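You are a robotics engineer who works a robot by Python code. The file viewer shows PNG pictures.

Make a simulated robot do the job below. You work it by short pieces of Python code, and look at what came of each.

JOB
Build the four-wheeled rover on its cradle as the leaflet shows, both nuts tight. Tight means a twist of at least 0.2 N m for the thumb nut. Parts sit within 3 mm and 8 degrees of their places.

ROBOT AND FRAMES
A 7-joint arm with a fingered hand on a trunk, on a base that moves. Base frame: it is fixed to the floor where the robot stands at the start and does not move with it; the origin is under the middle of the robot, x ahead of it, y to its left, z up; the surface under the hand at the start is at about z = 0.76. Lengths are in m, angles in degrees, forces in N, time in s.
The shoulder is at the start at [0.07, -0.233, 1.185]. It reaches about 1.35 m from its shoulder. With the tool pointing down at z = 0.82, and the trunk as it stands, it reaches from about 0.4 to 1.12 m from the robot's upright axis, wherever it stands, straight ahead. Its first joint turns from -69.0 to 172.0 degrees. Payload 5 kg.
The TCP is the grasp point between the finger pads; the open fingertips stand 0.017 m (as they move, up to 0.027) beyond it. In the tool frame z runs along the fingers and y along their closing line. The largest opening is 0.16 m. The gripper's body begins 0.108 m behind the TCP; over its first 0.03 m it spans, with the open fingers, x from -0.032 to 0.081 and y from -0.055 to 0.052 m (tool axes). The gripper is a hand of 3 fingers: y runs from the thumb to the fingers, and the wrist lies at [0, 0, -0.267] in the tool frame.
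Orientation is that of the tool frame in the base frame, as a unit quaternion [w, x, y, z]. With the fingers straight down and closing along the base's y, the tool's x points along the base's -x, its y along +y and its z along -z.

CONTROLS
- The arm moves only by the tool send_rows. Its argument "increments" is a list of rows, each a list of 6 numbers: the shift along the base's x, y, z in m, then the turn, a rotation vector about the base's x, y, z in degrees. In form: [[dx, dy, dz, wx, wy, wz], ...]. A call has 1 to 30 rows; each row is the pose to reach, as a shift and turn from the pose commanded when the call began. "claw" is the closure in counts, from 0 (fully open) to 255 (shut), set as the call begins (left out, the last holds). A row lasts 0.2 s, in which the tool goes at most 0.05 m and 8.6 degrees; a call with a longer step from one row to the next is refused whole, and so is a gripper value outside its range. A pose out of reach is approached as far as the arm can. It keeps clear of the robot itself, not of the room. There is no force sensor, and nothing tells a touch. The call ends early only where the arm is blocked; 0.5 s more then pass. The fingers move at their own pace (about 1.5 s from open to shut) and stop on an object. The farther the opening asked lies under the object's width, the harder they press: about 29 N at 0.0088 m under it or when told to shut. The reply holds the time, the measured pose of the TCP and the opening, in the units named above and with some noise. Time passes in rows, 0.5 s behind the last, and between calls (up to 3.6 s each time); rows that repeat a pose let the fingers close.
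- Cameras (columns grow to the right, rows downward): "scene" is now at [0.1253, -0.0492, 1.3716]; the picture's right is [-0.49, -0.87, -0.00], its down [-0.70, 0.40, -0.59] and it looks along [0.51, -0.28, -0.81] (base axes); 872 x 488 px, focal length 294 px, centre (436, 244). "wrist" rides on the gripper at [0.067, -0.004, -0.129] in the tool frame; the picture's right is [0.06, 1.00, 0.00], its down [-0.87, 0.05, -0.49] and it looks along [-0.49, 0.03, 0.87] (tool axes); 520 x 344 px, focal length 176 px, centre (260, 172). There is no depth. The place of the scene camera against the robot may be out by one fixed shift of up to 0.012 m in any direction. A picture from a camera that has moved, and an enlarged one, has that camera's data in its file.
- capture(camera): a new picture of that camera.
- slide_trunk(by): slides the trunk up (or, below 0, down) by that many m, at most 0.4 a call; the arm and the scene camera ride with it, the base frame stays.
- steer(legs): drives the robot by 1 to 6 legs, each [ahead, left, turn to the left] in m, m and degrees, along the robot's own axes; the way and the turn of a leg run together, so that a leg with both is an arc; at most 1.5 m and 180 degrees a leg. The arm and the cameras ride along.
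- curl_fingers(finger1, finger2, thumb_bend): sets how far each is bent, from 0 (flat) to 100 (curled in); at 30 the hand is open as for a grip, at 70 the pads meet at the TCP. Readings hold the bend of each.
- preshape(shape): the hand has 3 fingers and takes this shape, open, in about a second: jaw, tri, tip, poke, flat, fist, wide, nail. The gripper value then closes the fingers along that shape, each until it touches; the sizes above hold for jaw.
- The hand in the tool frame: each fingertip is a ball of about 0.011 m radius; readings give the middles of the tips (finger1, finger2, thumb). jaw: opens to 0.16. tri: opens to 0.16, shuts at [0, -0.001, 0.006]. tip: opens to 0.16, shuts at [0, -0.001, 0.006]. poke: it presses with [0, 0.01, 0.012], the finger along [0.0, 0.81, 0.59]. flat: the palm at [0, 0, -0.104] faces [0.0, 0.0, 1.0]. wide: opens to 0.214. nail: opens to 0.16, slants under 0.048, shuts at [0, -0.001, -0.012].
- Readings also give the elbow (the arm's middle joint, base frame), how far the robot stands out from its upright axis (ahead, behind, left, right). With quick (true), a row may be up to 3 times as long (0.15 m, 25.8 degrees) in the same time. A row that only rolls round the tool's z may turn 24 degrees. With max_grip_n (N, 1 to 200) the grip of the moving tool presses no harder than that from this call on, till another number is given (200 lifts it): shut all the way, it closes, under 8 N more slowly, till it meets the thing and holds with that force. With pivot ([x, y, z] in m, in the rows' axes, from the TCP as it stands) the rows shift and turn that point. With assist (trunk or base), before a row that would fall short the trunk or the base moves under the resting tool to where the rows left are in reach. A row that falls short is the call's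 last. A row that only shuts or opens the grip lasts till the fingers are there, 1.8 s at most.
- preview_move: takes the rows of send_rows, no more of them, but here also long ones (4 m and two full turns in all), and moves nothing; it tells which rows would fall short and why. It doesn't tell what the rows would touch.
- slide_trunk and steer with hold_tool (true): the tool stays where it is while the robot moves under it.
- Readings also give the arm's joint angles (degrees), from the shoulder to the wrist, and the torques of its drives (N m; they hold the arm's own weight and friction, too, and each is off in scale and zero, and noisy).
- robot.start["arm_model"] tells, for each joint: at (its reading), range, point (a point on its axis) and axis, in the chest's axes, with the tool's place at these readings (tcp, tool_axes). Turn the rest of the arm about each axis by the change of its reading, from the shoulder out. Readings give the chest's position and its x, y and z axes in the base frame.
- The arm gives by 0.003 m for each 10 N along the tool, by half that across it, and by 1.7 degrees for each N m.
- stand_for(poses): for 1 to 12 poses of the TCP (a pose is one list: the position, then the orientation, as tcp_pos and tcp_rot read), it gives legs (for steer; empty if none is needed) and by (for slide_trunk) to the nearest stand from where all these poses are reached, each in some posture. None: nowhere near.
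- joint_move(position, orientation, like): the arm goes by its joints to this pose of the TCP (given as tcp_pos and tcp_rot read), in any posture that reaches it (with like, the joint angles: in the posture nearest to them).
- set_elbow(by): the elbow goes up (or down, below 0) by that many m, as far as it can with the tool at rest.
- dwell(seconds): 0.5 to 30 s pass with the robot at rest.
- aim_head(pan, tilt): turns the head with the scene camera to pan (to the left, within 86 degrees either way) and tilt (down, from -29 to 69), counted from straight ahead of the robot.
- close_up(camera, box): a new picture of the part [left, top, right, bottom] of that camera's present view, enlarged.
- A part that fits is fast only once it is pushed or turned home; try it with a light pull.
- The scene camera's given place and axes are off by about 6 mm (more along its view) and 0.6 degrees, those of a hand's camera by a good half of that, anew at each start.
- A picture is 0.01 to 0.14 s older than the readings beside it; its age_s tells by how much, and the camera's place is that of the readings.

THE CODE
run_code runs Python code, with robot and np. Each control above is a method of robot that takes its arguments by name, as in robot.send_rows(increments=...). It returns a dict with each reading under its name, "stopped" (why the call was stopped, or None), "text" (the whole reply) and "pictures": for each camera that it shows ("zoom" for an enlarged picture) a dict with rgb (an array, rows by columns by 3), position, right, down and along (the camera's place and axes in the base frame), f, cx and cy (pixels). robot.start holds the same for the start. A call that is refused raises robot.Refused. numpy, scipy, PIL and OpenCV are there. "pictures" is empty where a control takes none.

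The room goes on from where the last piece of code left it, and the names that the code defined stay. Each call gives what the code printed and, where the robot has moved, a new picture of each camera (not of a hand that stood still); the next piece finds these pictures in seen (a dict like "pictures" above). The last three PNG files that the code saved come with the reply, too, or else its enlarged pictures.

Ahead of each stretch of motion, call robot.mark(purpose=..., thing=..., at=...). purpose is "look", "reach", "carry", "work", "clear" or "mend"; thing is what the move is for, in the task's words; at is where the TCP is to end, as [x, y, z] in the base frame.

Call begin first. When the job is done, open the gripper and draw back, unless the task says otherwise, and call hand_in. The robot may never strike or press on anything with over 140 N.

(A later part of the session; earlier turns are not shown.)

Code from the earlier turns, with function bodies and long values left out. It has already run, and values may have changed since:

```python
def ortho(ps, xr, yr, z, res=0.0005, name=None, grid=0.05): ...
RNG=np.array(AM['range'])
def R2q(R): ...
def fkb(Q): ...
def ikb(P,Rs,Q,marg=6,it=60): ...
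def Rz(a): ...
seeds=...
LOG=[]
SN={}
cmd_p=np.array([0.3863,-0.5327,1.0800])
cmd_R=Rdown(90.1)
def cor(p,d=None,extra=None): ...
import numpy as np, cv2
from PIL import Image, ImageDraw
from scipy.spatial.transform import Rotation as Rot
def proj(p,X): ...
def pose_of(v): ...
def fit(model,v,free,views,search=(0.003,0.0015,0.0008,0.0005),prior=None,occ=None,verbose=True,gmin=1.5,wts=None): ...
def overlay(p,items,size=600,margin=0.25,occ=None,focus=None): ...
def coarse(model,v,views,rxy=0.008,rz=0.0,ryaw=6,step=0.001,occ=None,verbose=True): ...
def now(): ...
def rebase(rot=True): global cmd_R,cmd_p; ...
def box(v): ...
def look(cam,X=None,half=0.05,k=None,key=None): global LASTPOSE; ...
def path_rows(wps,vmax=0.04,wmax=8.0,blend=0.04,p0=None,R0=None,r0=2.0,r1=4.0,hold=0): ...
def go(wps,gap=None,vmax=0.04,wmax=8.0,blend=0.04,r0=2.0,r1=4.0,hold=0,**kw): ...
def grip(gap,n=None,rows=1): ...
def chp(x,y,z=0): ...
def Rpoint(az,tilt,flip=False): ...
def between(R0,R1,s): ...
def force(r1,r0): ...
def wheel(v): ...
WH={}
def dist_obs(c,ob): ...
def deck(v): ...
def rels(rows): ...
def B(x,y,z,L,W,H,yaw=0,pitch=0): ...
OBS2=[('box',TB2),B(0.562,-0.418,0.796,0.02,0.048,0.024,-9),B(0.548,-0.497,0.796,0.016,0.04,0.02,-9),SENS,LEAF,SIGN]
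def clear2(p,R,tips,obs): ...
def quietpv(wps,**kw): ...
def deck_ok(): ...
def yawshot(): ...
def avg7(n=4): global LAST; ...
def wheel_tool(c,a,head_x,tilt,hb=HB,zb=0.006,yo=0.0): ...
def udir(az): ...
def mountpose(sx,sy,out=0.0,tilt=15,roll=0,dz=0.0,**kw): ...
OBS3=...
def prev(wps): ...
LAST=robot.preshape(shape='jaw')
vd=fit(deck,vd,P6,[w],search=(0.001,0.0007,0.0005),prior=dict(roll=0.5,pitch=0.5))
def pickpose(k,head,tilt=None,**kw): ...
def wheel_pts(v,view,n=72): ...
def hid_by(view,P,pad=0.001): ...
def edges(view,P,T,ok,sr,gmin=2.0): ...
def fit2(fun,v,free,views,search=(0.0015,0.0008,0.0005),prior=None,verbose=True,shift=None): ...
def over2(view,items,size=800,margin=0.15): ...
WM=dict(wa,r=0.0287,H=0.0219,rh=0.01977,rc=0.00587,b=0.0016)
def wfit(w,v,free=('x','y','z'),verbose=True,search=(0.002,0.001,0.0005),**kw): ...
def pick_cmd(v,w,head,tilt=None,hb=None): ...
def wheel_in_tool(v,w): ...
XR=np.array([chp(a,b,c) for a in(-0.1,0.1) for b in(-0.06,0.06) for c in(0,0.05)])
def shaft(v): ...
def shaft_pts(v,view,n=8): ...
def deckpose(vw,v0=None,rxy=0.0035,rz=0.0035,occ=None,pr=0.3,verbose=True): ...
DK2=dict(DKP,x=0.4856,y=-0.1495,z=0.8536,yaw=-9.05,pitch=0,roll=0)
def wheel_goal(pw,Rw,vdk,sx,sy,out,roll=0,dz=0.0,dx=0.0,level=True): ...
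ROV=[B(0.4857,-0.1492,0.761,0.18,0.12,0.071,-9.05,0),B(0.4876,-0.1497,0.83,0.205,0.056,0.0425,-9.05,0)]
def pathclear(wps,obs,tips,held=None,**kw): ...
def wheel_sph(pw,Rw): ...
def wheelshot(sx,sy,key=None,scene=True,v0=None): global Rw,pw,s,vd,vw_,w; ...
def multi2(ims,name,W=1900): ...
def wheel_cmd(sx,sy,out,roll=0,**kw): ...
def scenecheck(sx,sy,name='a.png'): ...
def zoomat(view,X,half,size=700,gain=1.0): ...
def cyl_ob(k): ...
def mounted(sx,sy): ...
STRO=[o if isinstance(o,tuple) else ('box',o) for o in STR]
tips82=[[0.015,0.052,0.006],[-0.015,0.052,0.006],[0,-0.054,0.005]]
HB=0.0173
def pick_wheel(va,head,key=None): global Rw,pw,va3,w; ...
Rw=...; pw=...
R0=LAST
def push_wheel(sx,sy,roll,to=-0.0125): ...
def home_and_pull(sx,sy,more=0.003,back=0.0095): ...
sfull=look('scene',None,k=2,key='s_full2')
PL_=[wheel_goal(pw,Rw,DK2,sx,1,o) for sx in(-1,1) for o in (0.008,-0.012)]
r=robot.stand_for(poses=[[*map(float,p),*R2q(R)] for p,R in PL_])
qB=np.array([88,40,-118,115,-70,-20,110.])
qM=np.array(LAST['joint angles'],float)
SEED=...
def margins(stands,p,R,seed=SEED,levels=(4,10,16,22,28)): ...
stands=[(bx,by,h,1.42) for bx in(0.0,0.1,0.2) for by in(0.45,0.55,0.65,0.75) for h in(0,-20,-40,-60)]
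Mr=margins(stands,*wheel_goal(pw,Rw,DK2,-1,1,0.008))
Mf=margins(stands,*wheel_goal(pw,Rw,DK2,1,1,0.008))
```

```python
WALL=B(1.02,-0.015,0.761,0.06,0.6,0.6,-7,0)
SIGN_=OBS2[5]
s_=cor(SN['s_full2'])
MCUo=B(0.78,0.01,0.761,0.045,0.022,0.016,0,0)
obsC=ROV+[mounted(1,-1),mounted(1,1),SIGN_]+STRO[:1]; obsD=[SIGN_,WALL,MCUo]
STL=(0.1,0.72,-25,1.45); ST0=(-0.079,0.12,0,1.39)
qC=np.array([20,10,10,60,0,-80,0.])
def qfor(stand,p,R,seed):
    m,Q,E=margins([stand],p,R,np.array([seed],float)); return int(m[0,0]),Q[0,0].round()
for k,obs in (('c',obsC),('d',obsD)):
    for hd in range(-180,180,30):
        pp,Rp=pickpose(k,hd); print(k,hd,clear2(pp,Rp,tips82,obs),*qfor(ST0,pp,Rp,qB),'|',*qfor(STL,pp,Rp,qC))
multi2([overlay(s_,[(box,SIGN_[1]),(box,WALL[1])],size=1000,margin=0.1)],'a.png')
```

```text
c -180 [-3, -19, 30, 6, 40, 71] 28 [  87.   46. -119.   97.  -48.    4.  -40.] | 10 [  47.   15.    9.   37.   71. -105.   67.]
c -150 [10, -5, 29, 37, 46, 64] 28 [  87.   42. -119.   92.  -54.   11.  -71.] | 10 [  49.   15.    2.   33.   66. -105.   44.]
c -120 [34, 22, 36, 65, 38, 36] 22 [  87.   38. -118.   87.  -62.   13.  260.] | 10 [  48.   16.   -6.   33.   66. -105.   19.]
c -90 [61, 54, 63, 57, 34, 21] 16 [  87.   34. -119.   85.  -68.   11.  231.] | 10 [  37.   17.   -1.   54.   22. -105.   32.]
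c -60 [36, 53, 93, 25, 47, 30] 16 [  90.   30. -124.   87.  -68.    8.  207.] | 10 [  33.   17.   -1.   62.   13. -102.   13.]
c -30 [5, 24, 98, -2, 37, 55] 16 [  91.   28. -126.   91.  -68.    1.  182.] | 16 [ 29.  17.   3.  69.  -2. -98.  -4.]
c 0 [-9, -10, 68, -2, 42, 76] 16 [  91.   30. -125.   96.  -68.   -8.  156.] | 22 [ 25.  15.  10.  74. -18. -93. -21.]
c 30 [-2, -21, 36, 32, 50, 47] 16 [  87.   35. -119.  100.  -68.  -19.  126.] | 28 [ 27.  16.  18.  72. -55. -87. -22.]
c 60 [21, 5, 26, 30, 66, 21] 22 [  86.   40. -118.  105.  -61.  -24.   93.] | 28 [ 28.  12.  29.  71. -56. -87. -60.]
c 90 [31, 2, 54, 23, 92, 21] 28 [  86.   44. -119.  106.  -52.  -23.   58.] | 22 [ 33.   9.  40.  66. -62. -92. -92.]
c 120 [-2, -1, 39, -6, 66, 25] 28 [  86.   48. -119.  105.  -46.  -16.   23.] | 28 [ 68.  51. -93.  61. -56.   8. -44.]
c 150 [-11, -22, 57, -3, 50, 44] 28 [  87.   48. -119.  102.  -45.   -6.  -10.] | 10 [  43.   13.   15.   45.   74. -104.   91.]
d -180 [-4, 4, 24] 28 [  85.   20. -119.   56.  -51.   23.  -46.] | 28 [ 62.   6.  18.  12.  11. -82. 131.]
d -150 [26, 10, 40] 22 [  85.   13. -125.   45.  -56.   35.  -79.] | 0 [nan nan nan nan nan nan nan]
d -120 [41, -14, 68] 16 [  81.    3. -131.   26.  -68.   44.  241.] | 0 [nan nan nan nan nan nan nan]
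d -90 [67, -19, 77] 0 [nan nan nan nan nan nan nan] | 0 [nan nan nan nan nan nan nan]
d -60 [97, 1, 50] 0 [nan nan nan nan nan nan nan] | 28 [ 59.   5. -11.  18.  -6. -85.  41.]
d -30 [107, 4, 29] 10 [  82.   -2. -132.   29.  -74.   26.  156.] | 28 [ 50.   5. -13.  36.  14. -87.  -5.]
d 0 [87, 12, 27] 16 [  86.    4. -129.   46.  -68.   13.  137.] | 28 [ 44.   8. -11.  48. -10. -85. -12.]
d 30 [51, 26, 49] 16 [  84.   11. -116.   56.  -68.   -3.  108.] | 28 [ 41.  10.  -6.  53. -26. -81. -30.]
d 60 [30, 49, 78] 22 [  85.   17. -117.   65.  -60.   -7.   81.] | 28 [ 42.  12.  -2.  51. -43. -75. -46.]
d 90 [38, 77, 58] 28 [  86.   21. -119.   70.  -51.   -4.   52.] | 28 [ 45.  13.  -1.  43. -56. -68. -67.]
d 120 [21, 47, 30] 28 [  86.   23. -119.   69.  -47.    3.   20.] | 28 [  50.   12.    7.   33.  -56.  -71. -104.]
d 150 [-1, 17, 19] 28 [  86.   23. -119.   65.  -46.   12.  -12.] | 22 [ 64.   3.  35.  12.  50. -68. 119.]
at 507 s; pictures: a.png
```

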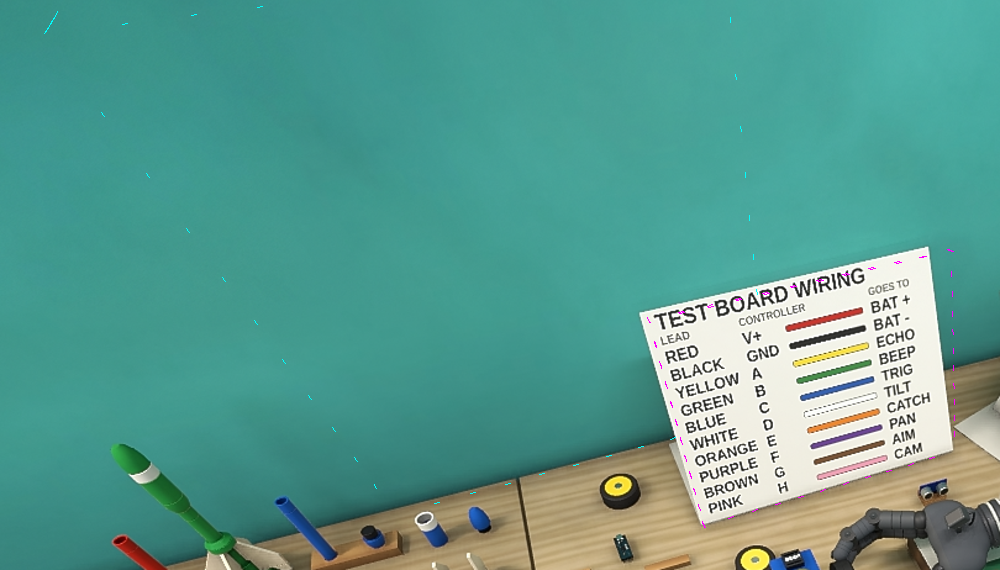

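```python
qL=np.array([5,-5,15,95,68,-15,80.])
for cz in (1.39,1.47,1.53):
    for st in [(0.1,0.72,-25),(0.15,0.72,-20),(0.2,0.72,-30),(0.15,0.68,-10),(0.22,0.75,-25),(0.1,0.7,0)]:
        st=(*st,cz); o=[]
        for p,R,sd in [(*wheel_goal(pw,Rw,DK2,-1,1,0.008,roll=-15),qL),(*wheel_goal(pw,Rw,DK2,1,1,0.008,roll=-15),qL),(*pickpose('c',-45),np.array([31,17,1,65,5,-100,5.]))]:
            m,Q,E=margins([st],p,R,sd[None],levels=range(4,30,2)); o.append((int(m[0,0]),round(E[0,0,2]+cz,2)))
        print(st,o)
def arm_pts(q,stand):
    p,R,J,ps=fkb(np.array(q,float)[None]); Rb=Rz(stand[2]); return (ps[0]+[0.006,-0.005,0])@Rb.T+[stand[0],stand[1],stand[3]]
def track(rows,q,stand,k=0.3):
    Rb=Rz(stand[2]); out=[]; q=np.array(q,float)
    for p,R in rows:
        P=Rb.T@(p-np.array([stand[0],stand[1],stand[3]]))-[0.006,-0.005,0]
        Q,e,ps=ikb(P[None],(Rb.T@R)[None],q[None],marg=8,it=12); q=Q[0]; out.append((q,e[0]))
    return out
def armclear(qs,stand,obs,r=0.06):
    o=[]
    for q,_ in qs:
        A=arm_pts(q,stand); P=[A[3]+(A[4]-A[3])*t for t in np.linspace(0,1,8)]+[A[5]]; o.append([min(dist_obs(c,ob) for c in P)-r for ob in obs])
    return (np.min(o,0)*1000).round()
pp,Rp=pickpose('d',50); ph=pp+[0,0,0.032]
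pb=cmd_p-cmd_R[:,2]*0.03+[0,0,0.012]
wps=[(pb,cmd_R,0.025),(np.array([0.555,-0.255,0.93]),between(cmd_R,Rp,0.12)),(np.array([0.70,-0.05,0.95]),between(cmd_R,Rp,0.7)),(pp+[-0.03,0.01,0.11],Rp),(ph,Rp)]
rows=path_rows(wps,blend=0.04); T=track(rows,LAST['joint angles'],ST0)
print(T[-1],max(e for _,e in T),armclear(T,ST0,[SIGN_,OBS2[4],WALL]))
print(pathclear(wps,ROV+OBS3[:3]+OBS2[3:]+[WALL,mounted(1,-1)],tips82,blend=0.04).min(0)); print(quietpv(wps+[(pp,Rp)]))
multi2([zoomat(s_,np.array([0.85,-0.08,0.8]),0.15,700)],'a.png')
```

```text
(0.1, 0.72, -25, 1.39) [(16, np.float64(0.83)), (14, np.float64(0.86)), (8, np.float64(0.96))]
(0.15, 0.72, -20, 1.39) [(16, np.float64(0.83)), (14, np.float64(0.84)), (6, np.float64(0.93))]
(0.2, 0.72, -30, 1.39) [(18, np.float64(0.83)), (14, np.float64(0.84)), (6, np.float64(0.93))]
(0.15, 0.68, -10, 1.39) [(14, np.float64(0.84)), (14, np.float64(0.84)), (0, np.float64(1.39))]
(0.22, 0.75, -25, 1.39) [(20, np.float64(0.83)), (18, np.float64(0.83)), (6, np.float64(0.92))]
(0.1, 0.7, 0, 1.39) [(14, np.float64(0.83)), (16, np.float64(0.84)), (4, np.float64(0.92))]
(0.1, 0.72, -25, 1.47) [(16, np.float64(0.91)), (14, np.float64(0.94)), (16, np.float64(1.03))]
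(0.15, 0.72, -20, 1.47) [(18, np.float64(0.91)), (16, np.float64(0.92)), (14, np.float64(1.0))]
(0.2, 0.72, -30, 1.47) [(20, np.float64(0.91)), (16, np.float64(0.92)), (14, np.float64(1.0))]
(0.15, 0.68, -10, 1.47) [(16, np.float64(0.92)), (16, np.float64(0.91)), (10, np.float64(0.97))]
(0.22, 0.75, -25, 1.47) [(22, np.float64(0.91)), (18, np.float64(0.91)), (14, np.float64(0.99))]
(0.1, 0.7, 0, 1.47) [(16, np.float64(0.92)), (18, np.float64(0.91)), (12, np.float64(0.99))]
(0.1, 0.72, -25, 1.53) [(18, np.float64(0.97)), (16, np.float64(0.99)), (28, np.float64(1.11))]
(0.15, 0.72, -20, 1.53) [(18, np.float64(0.97)), (18, np.float64(0.98)), (20, np.float64(1.06))]
(0.2, 0.72, -30, 1.53) [(20, np.float64(0.97)), (18, np.float64(0.98)), (20, np.float64(1.05))]
(0.15, 0.68, -10, 1.53) [(16, np.float64(0.98)), (16, np.float64(0.97)), (16, np.float64(1.03))]
(0.22, 0.75, -25, 1.53) [(22, np.float64(0.97)), (20, np.float64(0.97)), (20, np.float64(1.05))]
(0.1, 0.7, 0, 1.53) [(18, np.float64(0.97)), (18, np.float64(0.97)), (18, np.float64(1.04))]
(array([  89.9296,   14.2269, -123.222 ,   66.0445,  -60.1566,   -0.8767,   95.3025]), np.float64(1.2643432391855525e-15)) 2.0283051103675034e-14 [ 86. 121.  92.]
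[  5  32  16  14  47  93 138  30  40  13]
every row is in reach
at 507 s; pictures: scene, wrist, a.png
```

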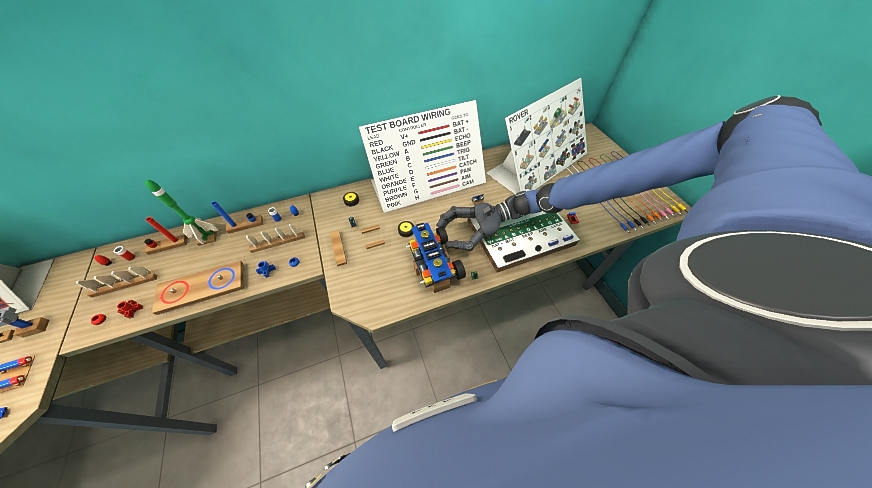

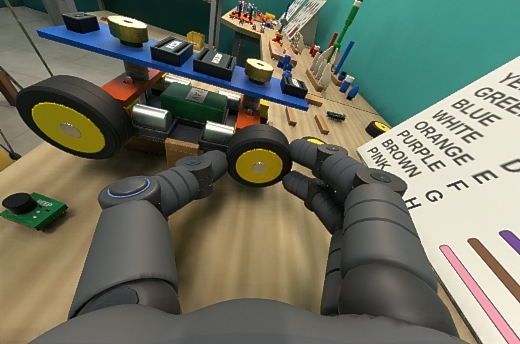

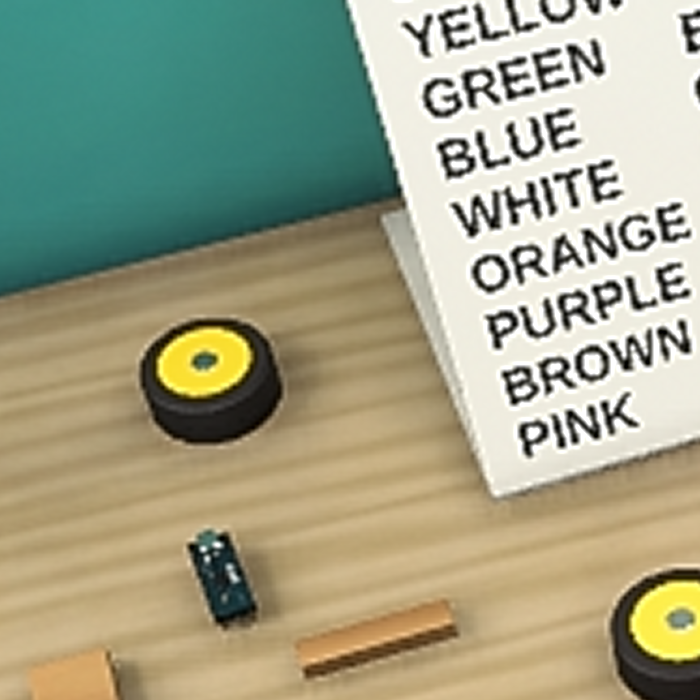

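```python
pp,Rp=pickpose('d',38); ph=pp+[0,0,0.032]
wps=[(pb,cmd_R,0.025),(np.array([0.555,-0.255,0.93]),between(cmd_R,Rp,0.12)),(np.array([0.70,-0.04,0.95]),between(cmd_R,Rp,0.7)),(pp+[-0.03,0.015,0.11],Rp),(ph,Rp)]
C=pathclear(wps,ROV+OBS3[:3]+OBS2[3:]+[WALL,mounted(1,-1)],tips82,blend=0.04).min(0); t=quietpv(wps+[(pp,Rp)]); print(C,t)
if C.min()>3 and 'every' in t:
    robot.mark(purpose='clear',thing='wheel',at=pb.tolist())
    grip(0.076,rows=1)
    robot.mark(purpose='reach',thing='wheel',at=pp.tolist())
    go(wps,gap=0.080,blend=0.04)
    w=look('wrist',np.array([[WH['d']['x'],WH['d']['y'],0.772]]),0.07,k=6,key='wd_1')
    va=wfit(w,dict(WM,x=WH['d']['x']+0.001,y=WH['d']['y']-0.001,z=0.761,yaw=0,pitch=0,roll=0),['x','y'],search=(0.004,0.002)); va=wfit(w,va)
    s=look('scene',XR,0.03,k=6,key='s_w2'); wm_=look('wrist',np.array([[0.78,0.01,0.77]]),0.035,k=6,key='wm1')
    multi2([over2(w,[(wheel_pts,va)],600,0.5),zoomat(s,chp(0,-0.02,0.02),0.13,600),zoomat(wm_,np.array([0.78,0.01,0.77]),0.035,600)],'a.png')
```

```text
[  4  33  16  14  47  93 138  42  31  13] every row is in reach
t 508.1 tcp [0.5402, -0.2367, 0.8155] err mm [ 0.5  1.1 -0.7] deg [-0.02 -0.01  0.05] gap 0.0746 [51.0, 51.0, 51.0] [[0.0152, 0.047, 0.0057], [-0.0151, 0.0478, 0.0064], [-0.0001, -0.0489, 0.0038]]
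   q [57.9, 72.1, -108.7, 94.5, 7.7, 47.2, 126.2] tq [25.53, 20.55, 11.68, 7.0, 2.4, 0.77, -0.14] chest [-0.0733, 0.1105, 1.394]
t 513.2 tcp [0.8904, -0.0241, 0.815] err mm [ 0.3 -0.1 -1.3] deg [ 0.3   0.18 -0.2 ] gap 0.0789 [50.0, 50.0, 50.0] [[0.0146, 0.0498, 0.0061], [-0.0146, 0.05, 0.0058], [-0.0009, -0.0522, 0.0045]]
   q [88.6, 12.2, -122.3, 62.4, -63.6, -0.3, 105.8] tq [62.22, 0.53, 10.75, -0.79, -0.05, -0.71, -0.09] chest [-0.0709, 0.1171, 1.4033]
x=0.89252(0.01) y=-0.02656(0.01) | [(170, 0.027)] 
x=0.89255(0.02) y=-0.02659(0.02) z=0.76094(0.05) | [(170, 0.024)]
at 513 s; pictures: scene, wrist, a.png
```

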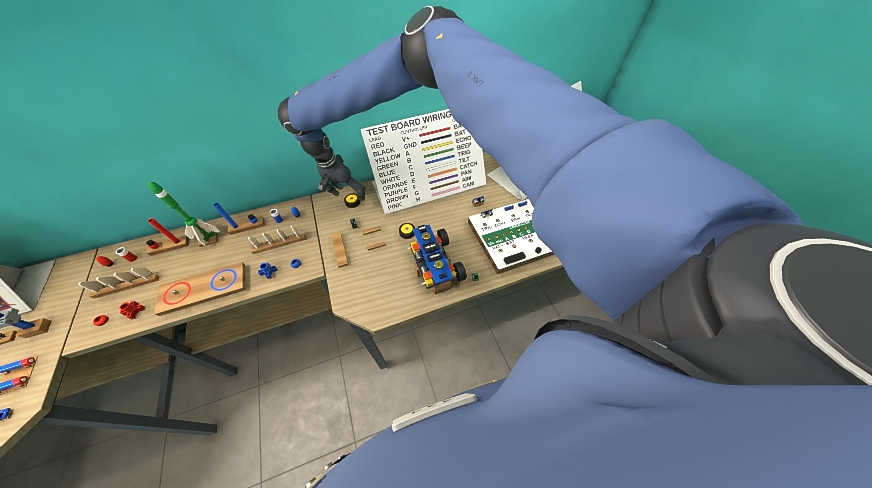

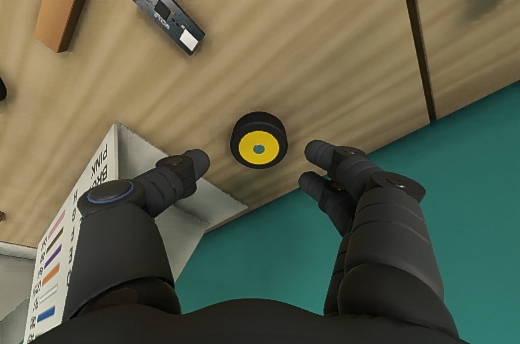

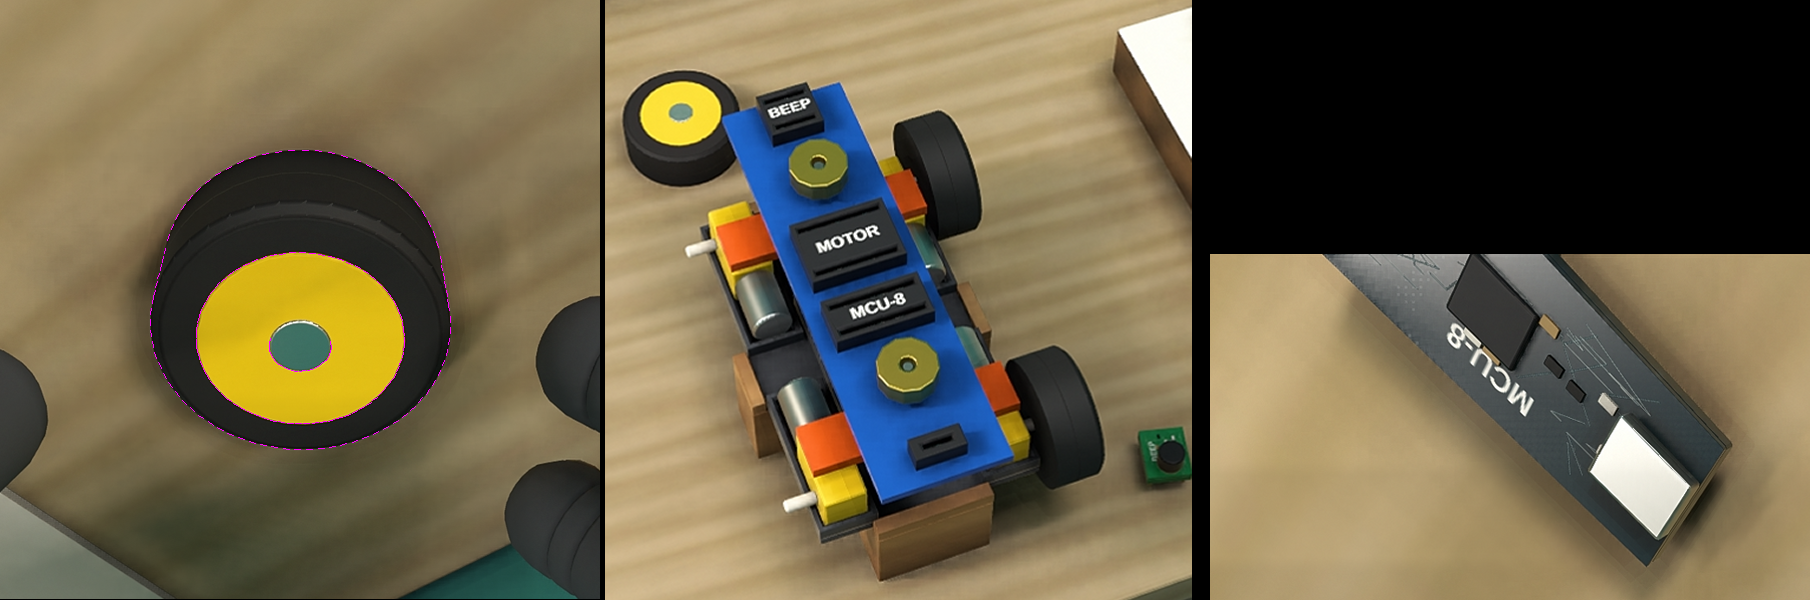

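```python
pick_wheel(va,38)
```

```text
t 515.4 tcp [0.8925, -0.0256, 0.7856] err mm [ 0.2 -0.4  0.4] deg [ 0.4   0.13 -0.18] gap 0.0504 [58.0, 57.0, 58.0] [[0.0146, 0.0363, 0.0061], [-0.015, 0.0364, 0.0063], [0.0002, -0.0353, 0.0036]]
   q [86.2, 11.3, -122.5, 59.4, -62.3, -0.7, 104.5] tq [62.19, -0.03, 10.16, -1.23, -0.17, -0.67, -0.18] chest [-0.0708, 0.1171, 1.4033]
x=0.89473(0.03) y=-0.02407(0.03) z=0.76149(0.05) | [(142, 0.101)] 
x=0.89432(0.03) y=-0.02405(0.04) z=0.76166(0.04) pitch=1.50(0.06) roll=-0.16(0.06) | [(139, 0.026)] 
pinch centre in tool mm [0.1  2.1  5.85] axis tilt (about y, about x) [14.5  -1.41]
at 515 s; pictures: scene, wrist, a.png
```

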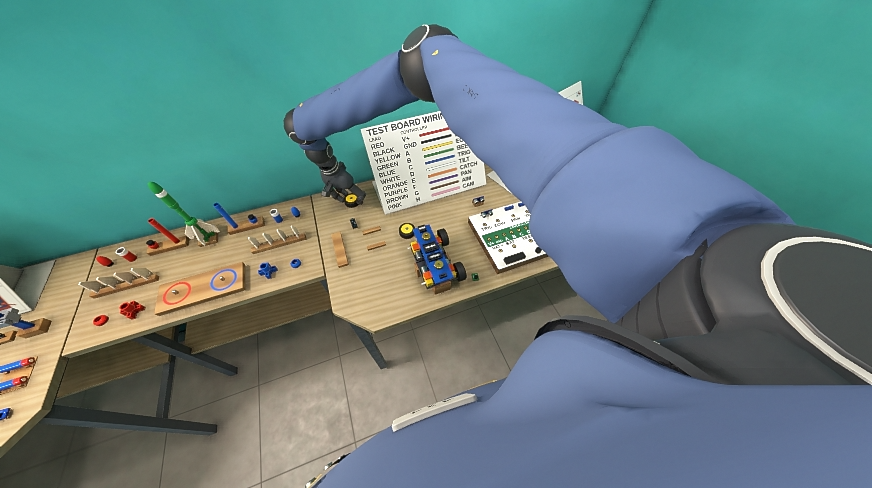

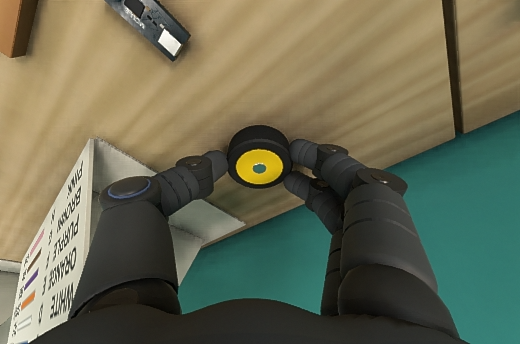

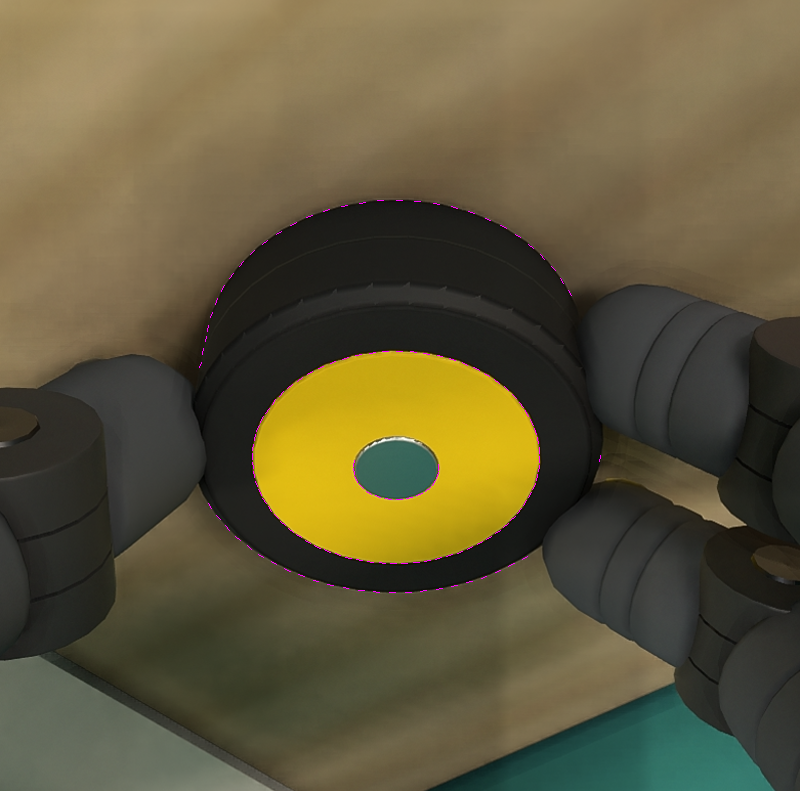

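```python
rr=[r for r in LOG if abs(r['clock']-484.3)<0.06][0]; print(rr['pictures'].keys())
cands=[r for r in LOG if 484<r['clock']<491.9 and r['pictures'].get('wrist') is not None]
print(len(cands))
if cands:
    pv_=cor(dict(cands[0]['pictures']['wrist'],cam='wrist')); im=Image.fromarray(pv_['rgb']).resize((1560,1032),Image.BICUBIC); dr=ImageDraw.Draw(im)
    for c,col in [((0.15,0.72),(255,0,255)),((0.0,0.45),(0,255,255)),((-0.079,0.12),(255,255,0))]:
        a=np.linspace(0,2*np.pi,60); P=np.stack([c[0]+0.3*np.cos(a),c[1]+0.3*np.sin(a),0*a],1); uv=proj(pv_,P)*3; dr.line([tuple(u) for u in uv],fill=col,width=2)
    im.save('a.png')
```

```text
dict_keys([])
0
at 515 s; pictures: none, as the robot has not moved
```

```python
pmL,RmL=wheel_goal(pw,Rw,DK2,-1,1,0.008,roll=-12)
robot.mark(purpose='carry',thing='wheel',at=pmL.tolist())
r=go([(cmd_p+[-0.003,0.002,0.06],cmd_R),(np.array([0.74,-0.01,0.90]),cmd_R),(np.array([0.58,-0.05,0.92]),cmd_R)],blend=0.05)
print(r['trunk travel left (down, up)'])
upz=min(0.125,r['trunk travel left (down, up)'][1]-0.015)
LAST=robot.slide_trunk(by=round(upz,3)); LOG.append(LAST); print(LAST['tcp_pos'],LAST['chest position'],LAST['stopped'])
bx,by,bh=LAST['robot x, y, heading']; th=-20-bh; D=Rz(-bh-th/2)@np.array([0.15-bx,0.72-by,0])/np.sinc(np.radians(th)/2/np.pi); print(D,th)
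LAST=robot.steer(legs=[[round(D[0],3),round(D[1],3),round(th,1)]]); LOG.append(LAST); print(LAST['text'])
s=look('scene',None,k=2,key='sL_full')
multi2([Image.fromarray(s['rgb'])],'a.png',1400)
```

```text
t 518.5 tcp [0.5803, -0.0518, 0.9209] err mm [ 0.3 -1.8  0.9] deg [ 0.4   0.13 -0.18] gap 0.05 [58.0, 58.0, 58.0] [[0.0146, 0.0363, 0.0061], [-0.015, 0.0364, 0.0063], [0.0002, -0.0353, 0.0036]]
   q [101.2, 27.9, -122.9, 118.3, -71.7, -13.1, 140.3] tq [47.63, -0.65, 12.43, 3.48, -0.62, -0.51, -0.18] chest [-0.0725, 0.1141, 1.4028]
[-0.794, 0.146]
[0.5809, -0.0511, 1.0443] [-0.0711, 0.1148, 1.5282] None
[0.1225 0.6334 0.    ] -20.1
clock: 524.0
tcp_pos: [0.7093, 0.3334, 1.0452]
tcp_rot: [0.097, 0.59, 0.799, -0.071]
finger_gap: 0.049
shape: jaw
bend: [58.0, 58.0, 58.0]
fingertips: [[0.015, 0.035, 0.0056], [-0.0152, 0.0347, 0.0061], [-0.0001, -0.0349, 0.0052]]
joint angles: [101.4, 28.0, -123.3, 118.5, -71.3, -13.0, 140.2]
joint torques: [47.87, -0.66, 12.49, 3.44, -0.56, -0.51, -0.15]
elbow: [0.5214, 0.0878, 1.6079]
trunk travel left (down, up): [-0.919, 0.021]
robot x, y, heading: [0.1519, 0.7243, -20.9]
stands out: [0.733, 0.28, 0.28, 0.565]
chest position: [0.1582, 0.7214, 1.5272]
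chest axes: [[0.9355, -0.3532, -0.0049], [0.3532, 0.9356, 0.0013], [0.0042, -0.0029, 1.0]]
head pan, tilt: [-29.4, 53.9]
at 524 s; pictures: scene, wrist, a.png
```

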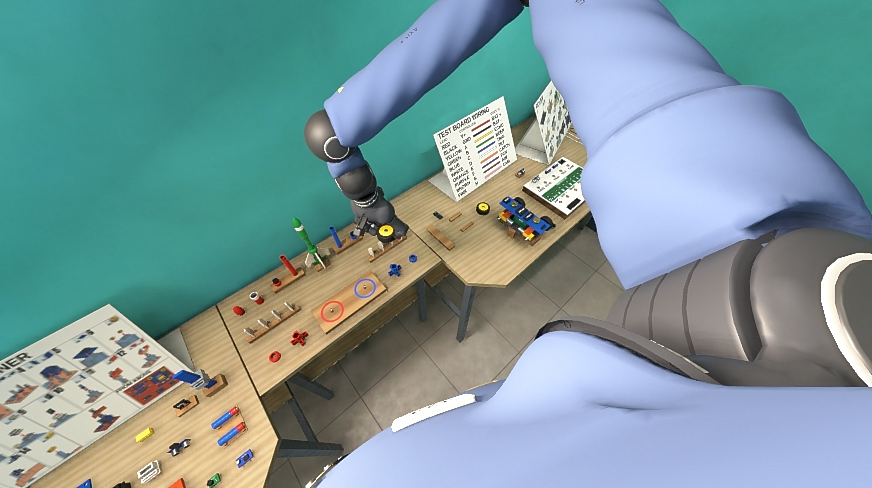

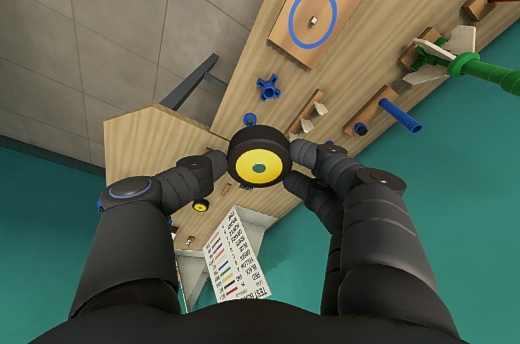

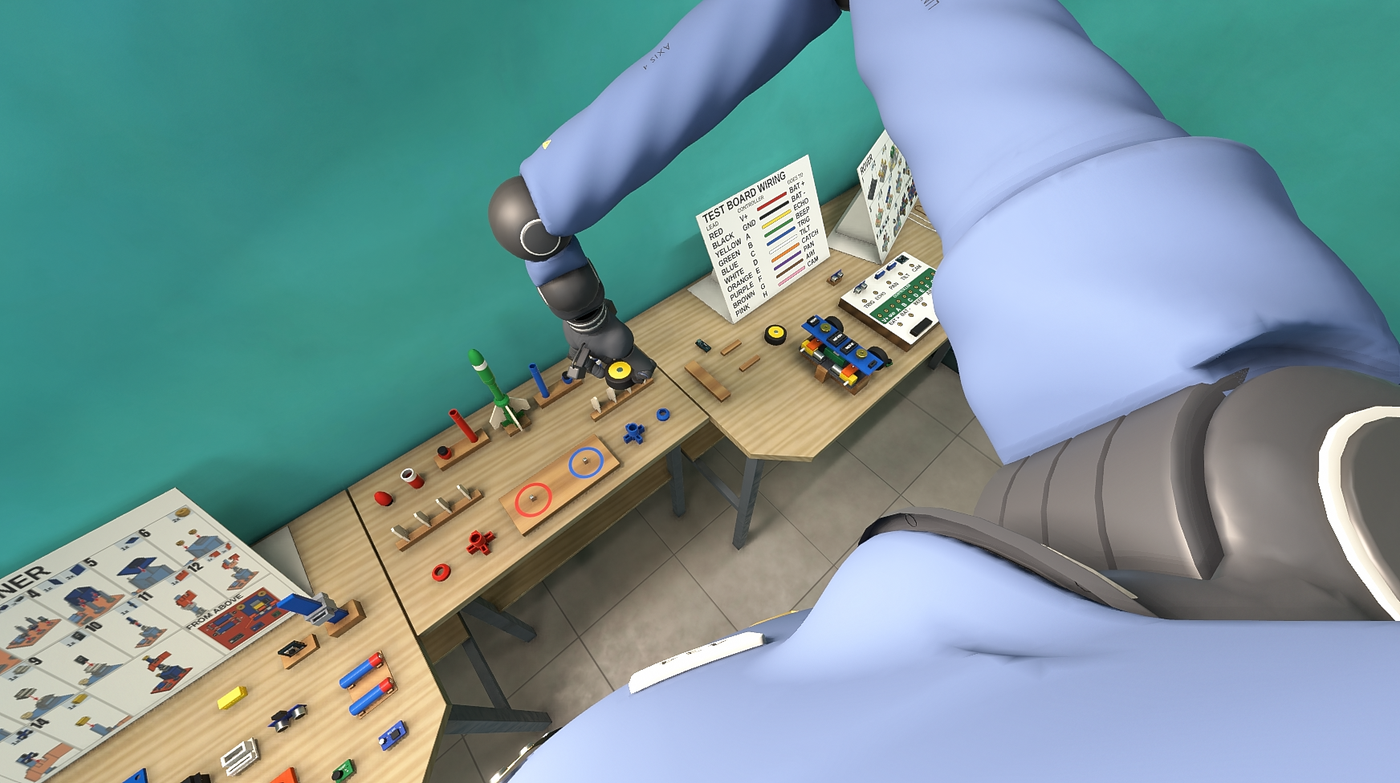

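```python
rebase()
s=look('scene',np.vstack([XR,[0.658,-0.143,0.77],[0.78,0.01,0.77]]),0.04,k=6,key='sL1')
vs_=coarse(deck,dict(DK2,yaw=-8.6),[s],rxy=0.025,ryaw=2,step=0.002); vs_=fit(deck,vs_,['x','y','yaw'],[s],search=(0.002,0.001,0.0007))
off=np.array([vs_['x']-0.4852,vs_['y']+0.1497,0])
vc=fit2(wheel_pts,dict(WM,x=WH['c']['x']+off[0],y=WH['c']['y']+off[1],z=0.761,yaw=0,pitch=0,roll=0),['x','y'],[s],search=(0.005,0.002,0.001))
print(off,vc['x']-WH['c']['x'],vc['y']-WH['c']['y'])
multi2([overlay(s,[(deck,vs_),(wheel,vc)],size=900,margin=0.2)],'a.png')
STN=(*LAST['robot x, y, heading'],LAST['chest position'][2])
q_now=np.array(LAST['joint angles'])
Rw_=Rot.from_euler('y',1.7,degrees=True).as_matrix()@Rw; pw_=pw+Rw[:,2]*HB-Rw_[:,2]*HB+[0,0,0.0005]
pm,Rm=wheel_goal(pw_,Rw_,dict(vs_,z=0.8536),-1,1,0.008,roll=-12,dz=0.008)
pa=pm+[0.012,0.06,0.11]
for p in (pm,pa):
    m,Q,E=margins([STN],p,Rm,qL[None],levels=range(4,30,2)); print(p,m,Q.round(),arm_pts(Q[0,0],STN)[3])
qa=Q[0,0]
def fkw(q,stand):
    p,R,J,ps=fkb(np.array(q,float)[None]); Rb=Rz(stand[2]); return Rb@(p[0]+[0.006,-0.005,0])+[stand[0],stand[1],stand[3]],Rb@R[0]
for t in np.linspace(0,1,9):
    q=q_now+(qa-q_now)*t; p,R=fkw(q,STN); A=arm_pts(q,STN); print(round(t,2),p.round(3),'z axis',R[:,2].round(2),'elbow',A[3].round(2),'wrist',A[5].round(2))
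```

```text
rebase [128.57 383.41 125.29] [  0.18   0.1  -20.83]
coarse [-1.  3.  0.] 0.0 5.61
x=0.4837(0.05) y=-0.1470(0.08) yaw=-8.77(0.06) | n,med mm [(439, 0.3)]
x=0.65815(0.05) y=-0.14047(0.05) | [(170, 0.14)] 
[-0.0015  0.0027  0.    ] -0.00023982793388066526 0.002227199833653215
[ 0.4319 -0.0472  0.826 ] [[18.]] [[[ -7.  -5.  12.  95.  63. -12. 104.]]] [0.1192 0.5298 0.9687]
[0.4439 0.0128 0.936 ] [[14.]] [[[ -9.  -9.   7. 110.  70. -13.  89.]]] [0.1238 0.573  0.974 ]
0.0 [0.707 0.331 1.05 ] z axis [ 0.07 -0.24 -0.97] elbow [0.53 0.08 1.61] wrist [0.69 0.39 1.31]
0.12 [0.747 0.62  1.045] z axis [ 0.17  0.31 -0.93] elbow [0.56 0.12 1.5 ] wrist [0.7  0.54 1.29]
0.25 [0.774 0.847 1.168] z axis [ 0.24  0.77 -0.6 ] elbow [0.57 0.16 1.38] wrist [0.71 0.64 1.33]
0.38 [0.828 0.93  1.363] z axis [ 0.38  0.92 -0.07] elbow [0.56 0.21 1.26] wrist [0.73 0.68 1.38]
0.5 [0.915 0.834 1.526] z axis [0.6  0.69 0.4 ] elbow [0.51 0.27 1.16] wrist [0.76 0.65 1.42]
0.62 [0.988 0.595 1.554] z axis [0.79 0.16 0.59] elbow [0.43 0.34 1.07] wrist [0.78 0.55 1.4 ]
0.75 [0.965 0.307 1.413] z axis [ 0.79 -0.45  0.41] elbow [0.34 0.42 1.01] wrist [0.75 0.43 1.3 ]
0.88 [0.781 0.086 1.165] z axis [ 0.47 -0.88  0.03] elbow [0.24 0.49 0.98] wrist [0.66 0.32 1.16]
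1.0 [0.444 0.013 0.936] z axis [-0.11 -0.95 -0.28] elbow [0.12 0.57 0.97] wrist [0.47 0.27 1.01]
at 524 s; pictures: a.png
```

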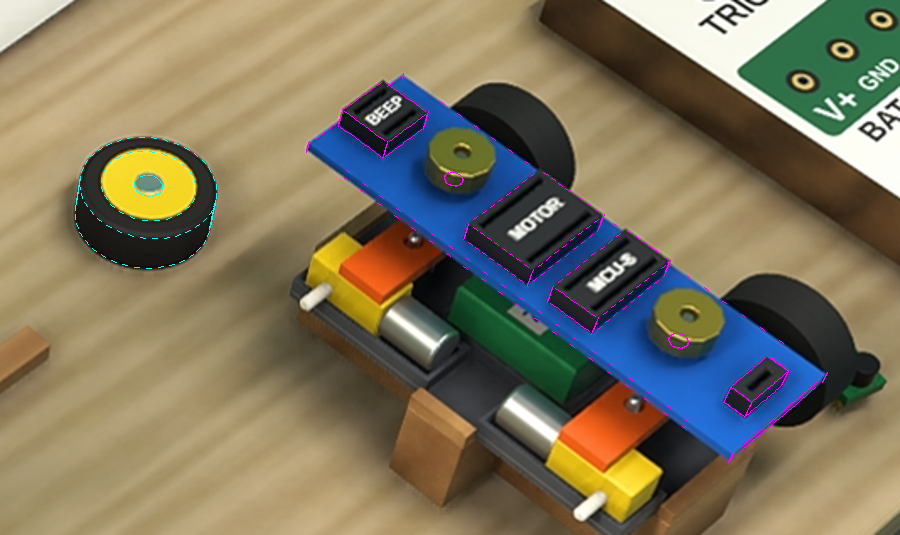

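```python
def prevfull(wps,**kw):
    rows=path_rows(wps,**kw); st=max(1,int(np.ceil(len(rows)/29))); rows=rows[::-1][::st][::-1]
    return len(rows),robot.preview_move(increments=rels(rows))['text'].split('\n')[0][:300]
pe,_=wheel_goal(pw_,Rw_,dict(vs_,z=0.8536),-1,1,-0.014,roll=-12)
tail=[(pa,Rm),(pm+[0.002,0.012,0.04],Rm),(pm,Rm),(pe,Rm)]
print('direct',prevfull(tail))
for az in (20,-10,-40,-70):
    for tl in (45,70):
        for pos in [(0.70,0.2,1.05),(0.6,0.1,1.0)]:
            print(az,tl,pos,prevfull([(np.array(pos),Rpoint(az,tl))]+tail))
multi2([zoomat(s,chp(0,0,0.02),0.13,400)],'a.png')
```

```text
direct (26, 'would fall short: row 13, 14, 15, 16, 17, 18, 19, 20, 21, 22, 23, 24, 25, 26 (row 13: joint 3, 5 at its end (1 is at the shoulder); short by 0.024 m and 9.0 degrees; another posture of the arm reaches the last pose; with assist the robot looks for a place from which the rows are in reach)')
20 45 (0.7, 0.2, 1.05) (18, 'every row is in reach')
20 45 (0.6, 0.1, 1.0) (18, 'every row is in reach')
20 70 (0.7, 0.2, 1.05) (19, 'every row is in reach')
20 70 (0.6, 0.1, 1.0) (19, 'every row is in reach')
-10 45 (0.7, 0.2, 1.05) (18, 'every row is in reach')
-10 45 (0.6, 0.1, 1.0) (18, 'every row is in reach')
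-10 70 (0.7, 0.2, 1.05) (18, 'every row is in reach')
-10 70 (0.6, 0.1, 1.0) (18, 'every row is in reach')
-40 45 (0.7, 0.2, 1.05) (18, 'would fall short: row 5, 6, 7, 8, 9, 10, 11, 12, 13, 14, 15, 16, 17, 18 (row 5: joint 5, 7 at its end (1 is at the shoulder); short by 0.006 m and 8.0 degrees; another posture of the arm reaches the last pose; with assist the robot looks for a place from which the rows are in reach)')
-40 45 (0.6, 0.1, 1.0) (18, 'would fall short: row 6, 7, 8 (row 6: joint 5, 7 at its end (1 is at the shoulder); short by 0.013 m and 8.0 degrees; another posture of the arm reaches the last pose; with assist the robot looks for a place from which the rows are in reach)')
-40 70 (0.7, 0.2, 1.05) (18, 'every row is in reach')
-40 70 (0.6, 0.1, 1.0) (17, 'every row is in reach')
-70 45 (0.7, 0.2, 1.05) (19, 'would fall short: row 4, 5, 6, 7, 8, 9, 10, 11, 12, 13, 14, 15, 16 (row 4: joint 5, 7 at its end (1 is at the shoulder); short by 0.01 m and 14.0 degrees; another posture of the arm reaches the last pose; with assist the robot looks for a place from which the rows are in reach)')
-70 45 (0.6, 0.1, 1.0) (18, 'would fall short: row 4, 5, 6, 7, 8, 9, 10, 11, 12, 13, 14, 15, 16, 17, 18 (row 4: joint 5, 7 at its end (1 is at the shoulder); short by 0.003 m and 3.0 degrees; another posture of the arm reaches the last pose; with assist the robot looks for a place from which the rows are in reach)')
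-70 70 (0.7, 0.2, 1.05) (19, 'would fall short: row 4, 5, 6, 7, 10, 11, 12, 13, 14, 15, 16, 17, 18, 19 (row 4: joint 5, 7 at its end (1 is at the shoulder); short by 0.002 m and 4.0 degrees; another posture of the arm reaches the last pose; with assist the robot looks for a place from which the rows are in reach)')
-70 70 (0.6, 0.1, 1.0) (17, 'would fall short: row 8, 9, 10, 11, 12, 13, 14, 15, 16, 17 (row 8: joint 3, 7 at its end (1 is at the shoulder); short by 0.013 m and 8.0 degrees; another posture of the arm reaches the last pose; with assist the robot looks for a place from which the rows are in reach)')
at 524 s; pictures: scene, wrist, a.png
```

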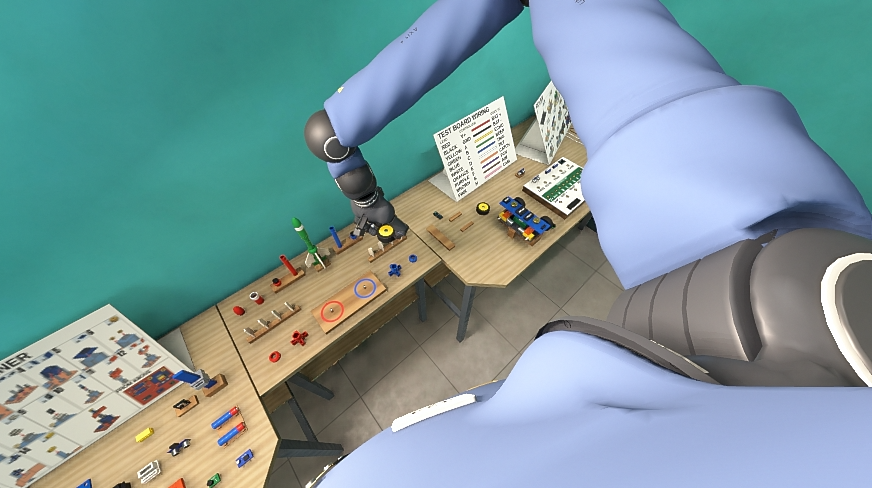

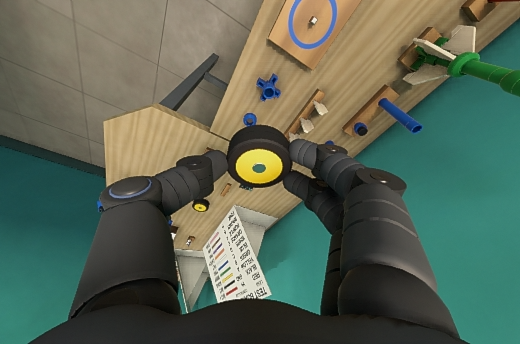

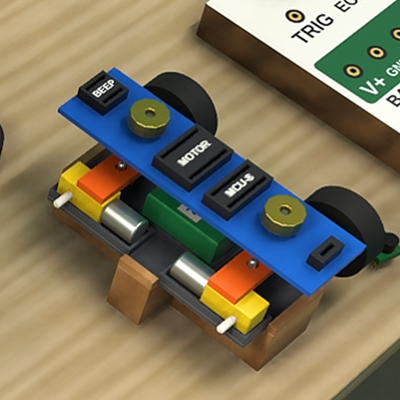

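```python
DK2.update(x=vs_['x'],y=vs_['y'],yaw=vs_['yaw'])
pm,Rm=wheel_goal(pw_,Rw_,DK2,-1,1,0.012,roll=-12,dz=0.008)
wps=[(np.array([0.68,0.2,1.04]),Rpoint(-8,66)),(pa,between(Rpoint(-8,66),Rm,0.95)),(pm+[0.002,0.012,0.04],Rm),(pm,Rm,0.025)]
n,t=prevfull(wps+[(pe,Rm)],blend=0.07); print(n,t)
print(pathclear(wps,ROV+[B(0.6,0,0.70,0.6,0.4,0.061,0,0)],LAST['fingertips'],wheel_sph(pw,Rw),blend=0.07).min(0))
if 'every' in t:
    robot.mark(purpose='carry',thing='wheel',at=pm.tolist())
    r=go(wps,blend=0.07,wmax=7); print(r['elbow']); pw,Rw=pw_,Rw_
    d=wheelshot(-1,1,key='wd_4')
```

```text
18 every row is in reach
[10 42 30]
t 535.3 tcp [0.4318, -0.043, 0.8252] err mm [-0.7  0.3 -0.8] deg [-0.    0.05 -0.2 ] gap 0.0477 [58.0, 59.0, 58.0] [[0.015, 0.035, 0.0056], [-0.0155, 0.0331, 0.0053], [-0.0001, -0.0349, 0.0052]]
   q [-7.8, -2.2, 8.1, 94.7, 67.2, -13.7, 104.8] tq [11.23, 4.72, -1.98, 20.64, 0.21, 1.38, -0.17] chest [0.1532, 0.7197, 1.5284]
[0.1023, 0.5115, 0.9684]
x=0.00094(0.03) y=0.00063(0.04) z=-0.02480(0.05) pitch=2.52(0.06) roll=1.85(0.06) | [(142, 0.03)] 
pinch centre in tool mm [1.16 1.2  7.53] axis tilt (about y, about x) [19.21 -2.27]
x=0.4833(0.03) y=-0.1480(0.10) z=0.8542(0.04) yaw=-8.68(0.06) pitch=-0.15(0.03) roll=-0.37(0.09) | n,med mm [(399, 0.1)]
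hole face from shaft tip mm: dx -0.11 out 13.10 dz 10.21 | axis lean x -0.04 z -2.71
at 535 s; pictures: scene, wrist, a.png
```

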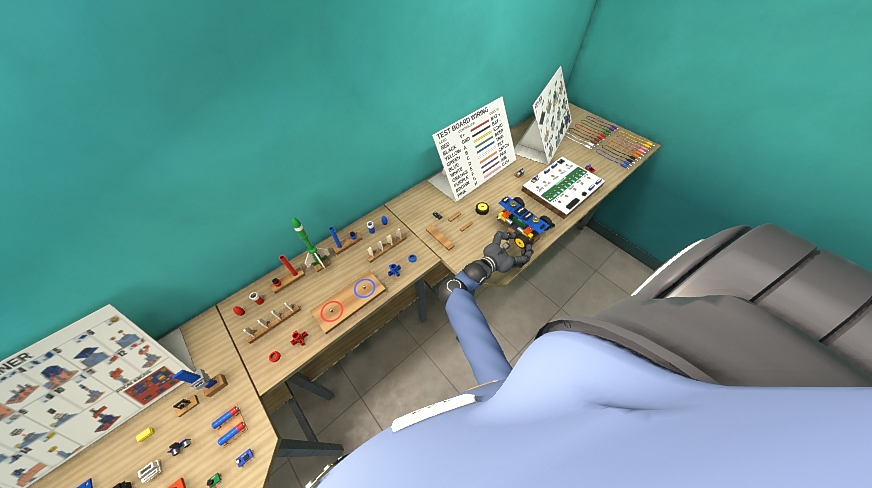

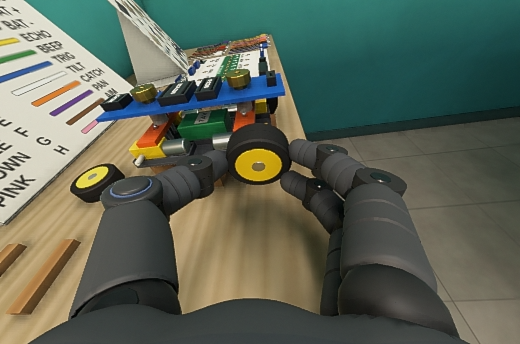

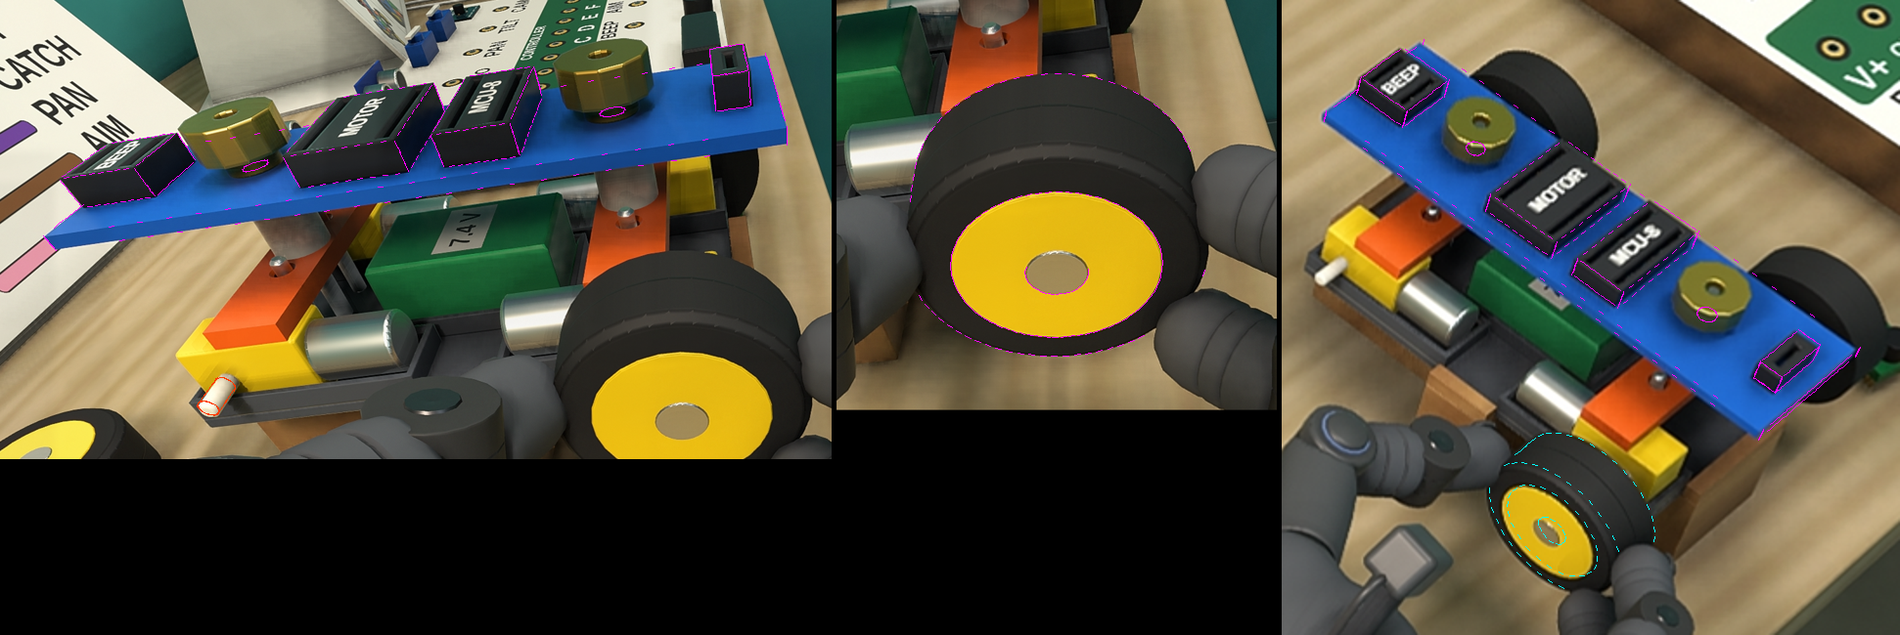

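```python
p,R=wheel_cmd(-1,1,0.004,roll=-12); print(p,np.degrees(Rot.from_matrix(R@cmd_R.T).as_rotvec()))
go([(p,R,0.008)],r0=1,r1=1.5,quiet=True)
R0=LAST
d=wheelshot(-1,1,scene=False)
if abs(d[0])<0.0012 and abs(d[2])<0.0012:
    push_wheel(-1,1,-12,-0.0115)
    d=wheelshot(-1,1)
```

```text
[ 0.4313 -0.0524  0.817 ] [ 2.7101 -0.2443 -0.0393]
x=0.00202(0.03) y=-0.00015(0.04) z=-0.02474(0.04) pitch=0.02(0.06) roll=0.01(0.06) | [(142, 0.03)] 
pinch centre in tool mm [1.18 1.21 7.53] axis tilt (about y, about x) [19.23 -2.28]
x=0.4836(0.02) y=-0.1481(0.09) z=0.8536(0.04) yaw=-8.70(0.06) pitch=-0.16(0.03) roll=-0.46(0.09) | n,med mm [(401, 0.11)]
hole face from shaft tip mm: dx -0.21 out 4.69 dz -0.28 | axis lean x 0.01 z 0.06
t 538.2 tcp [0.4306, -0.0656, 0.8166] err mm [ 1.6  2.9 -0.8] deg [ 0.18 -0.04 -0.11] gap 0.049 [58.0, 59.0, 58.0] [[0.0154, 0.0359, 0.0062], [-0.0155, 0.0331, 0.0053], [-0.0003, -0.0343, 0.0049]]
   q [-6.8, -1.3, 10.3, 94.1, 65.2, -17.6, 104.7] tq [14.33, 8.93, 0.06, 19.12, -0.53, 1.25, -0.17] chest [0.1513, 0.7206, 1.5282]
force [-3.83  6.94  3.16 -0.04 -0.01  0.04]
x=0.00235(0.03) y=0.00035(0.04) z=-0.02379(0.04) pitch=0.06(0.06) roll=-0.65(0.06) | [(142, 0.031)] 
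pinch centre in tool mm [1.2  1.94 6.54] axis tilt (about y, about x) [18.76 -2.72]
x=0.4828(0.03) y=-0.1486(0.09) z=0.8530(0.04) yaw=-8.35(0.05) pitch=-0.20(0.03) roll=-0.46(0.09) | n,med mm [(410, 0.1)]
hole face from shaft tip mm: dx -0.02 out -7.54 dz 0.52 | axis lean x -0.07 z 0.59
at 538 s; pictures: scene, wrist, a.png
```

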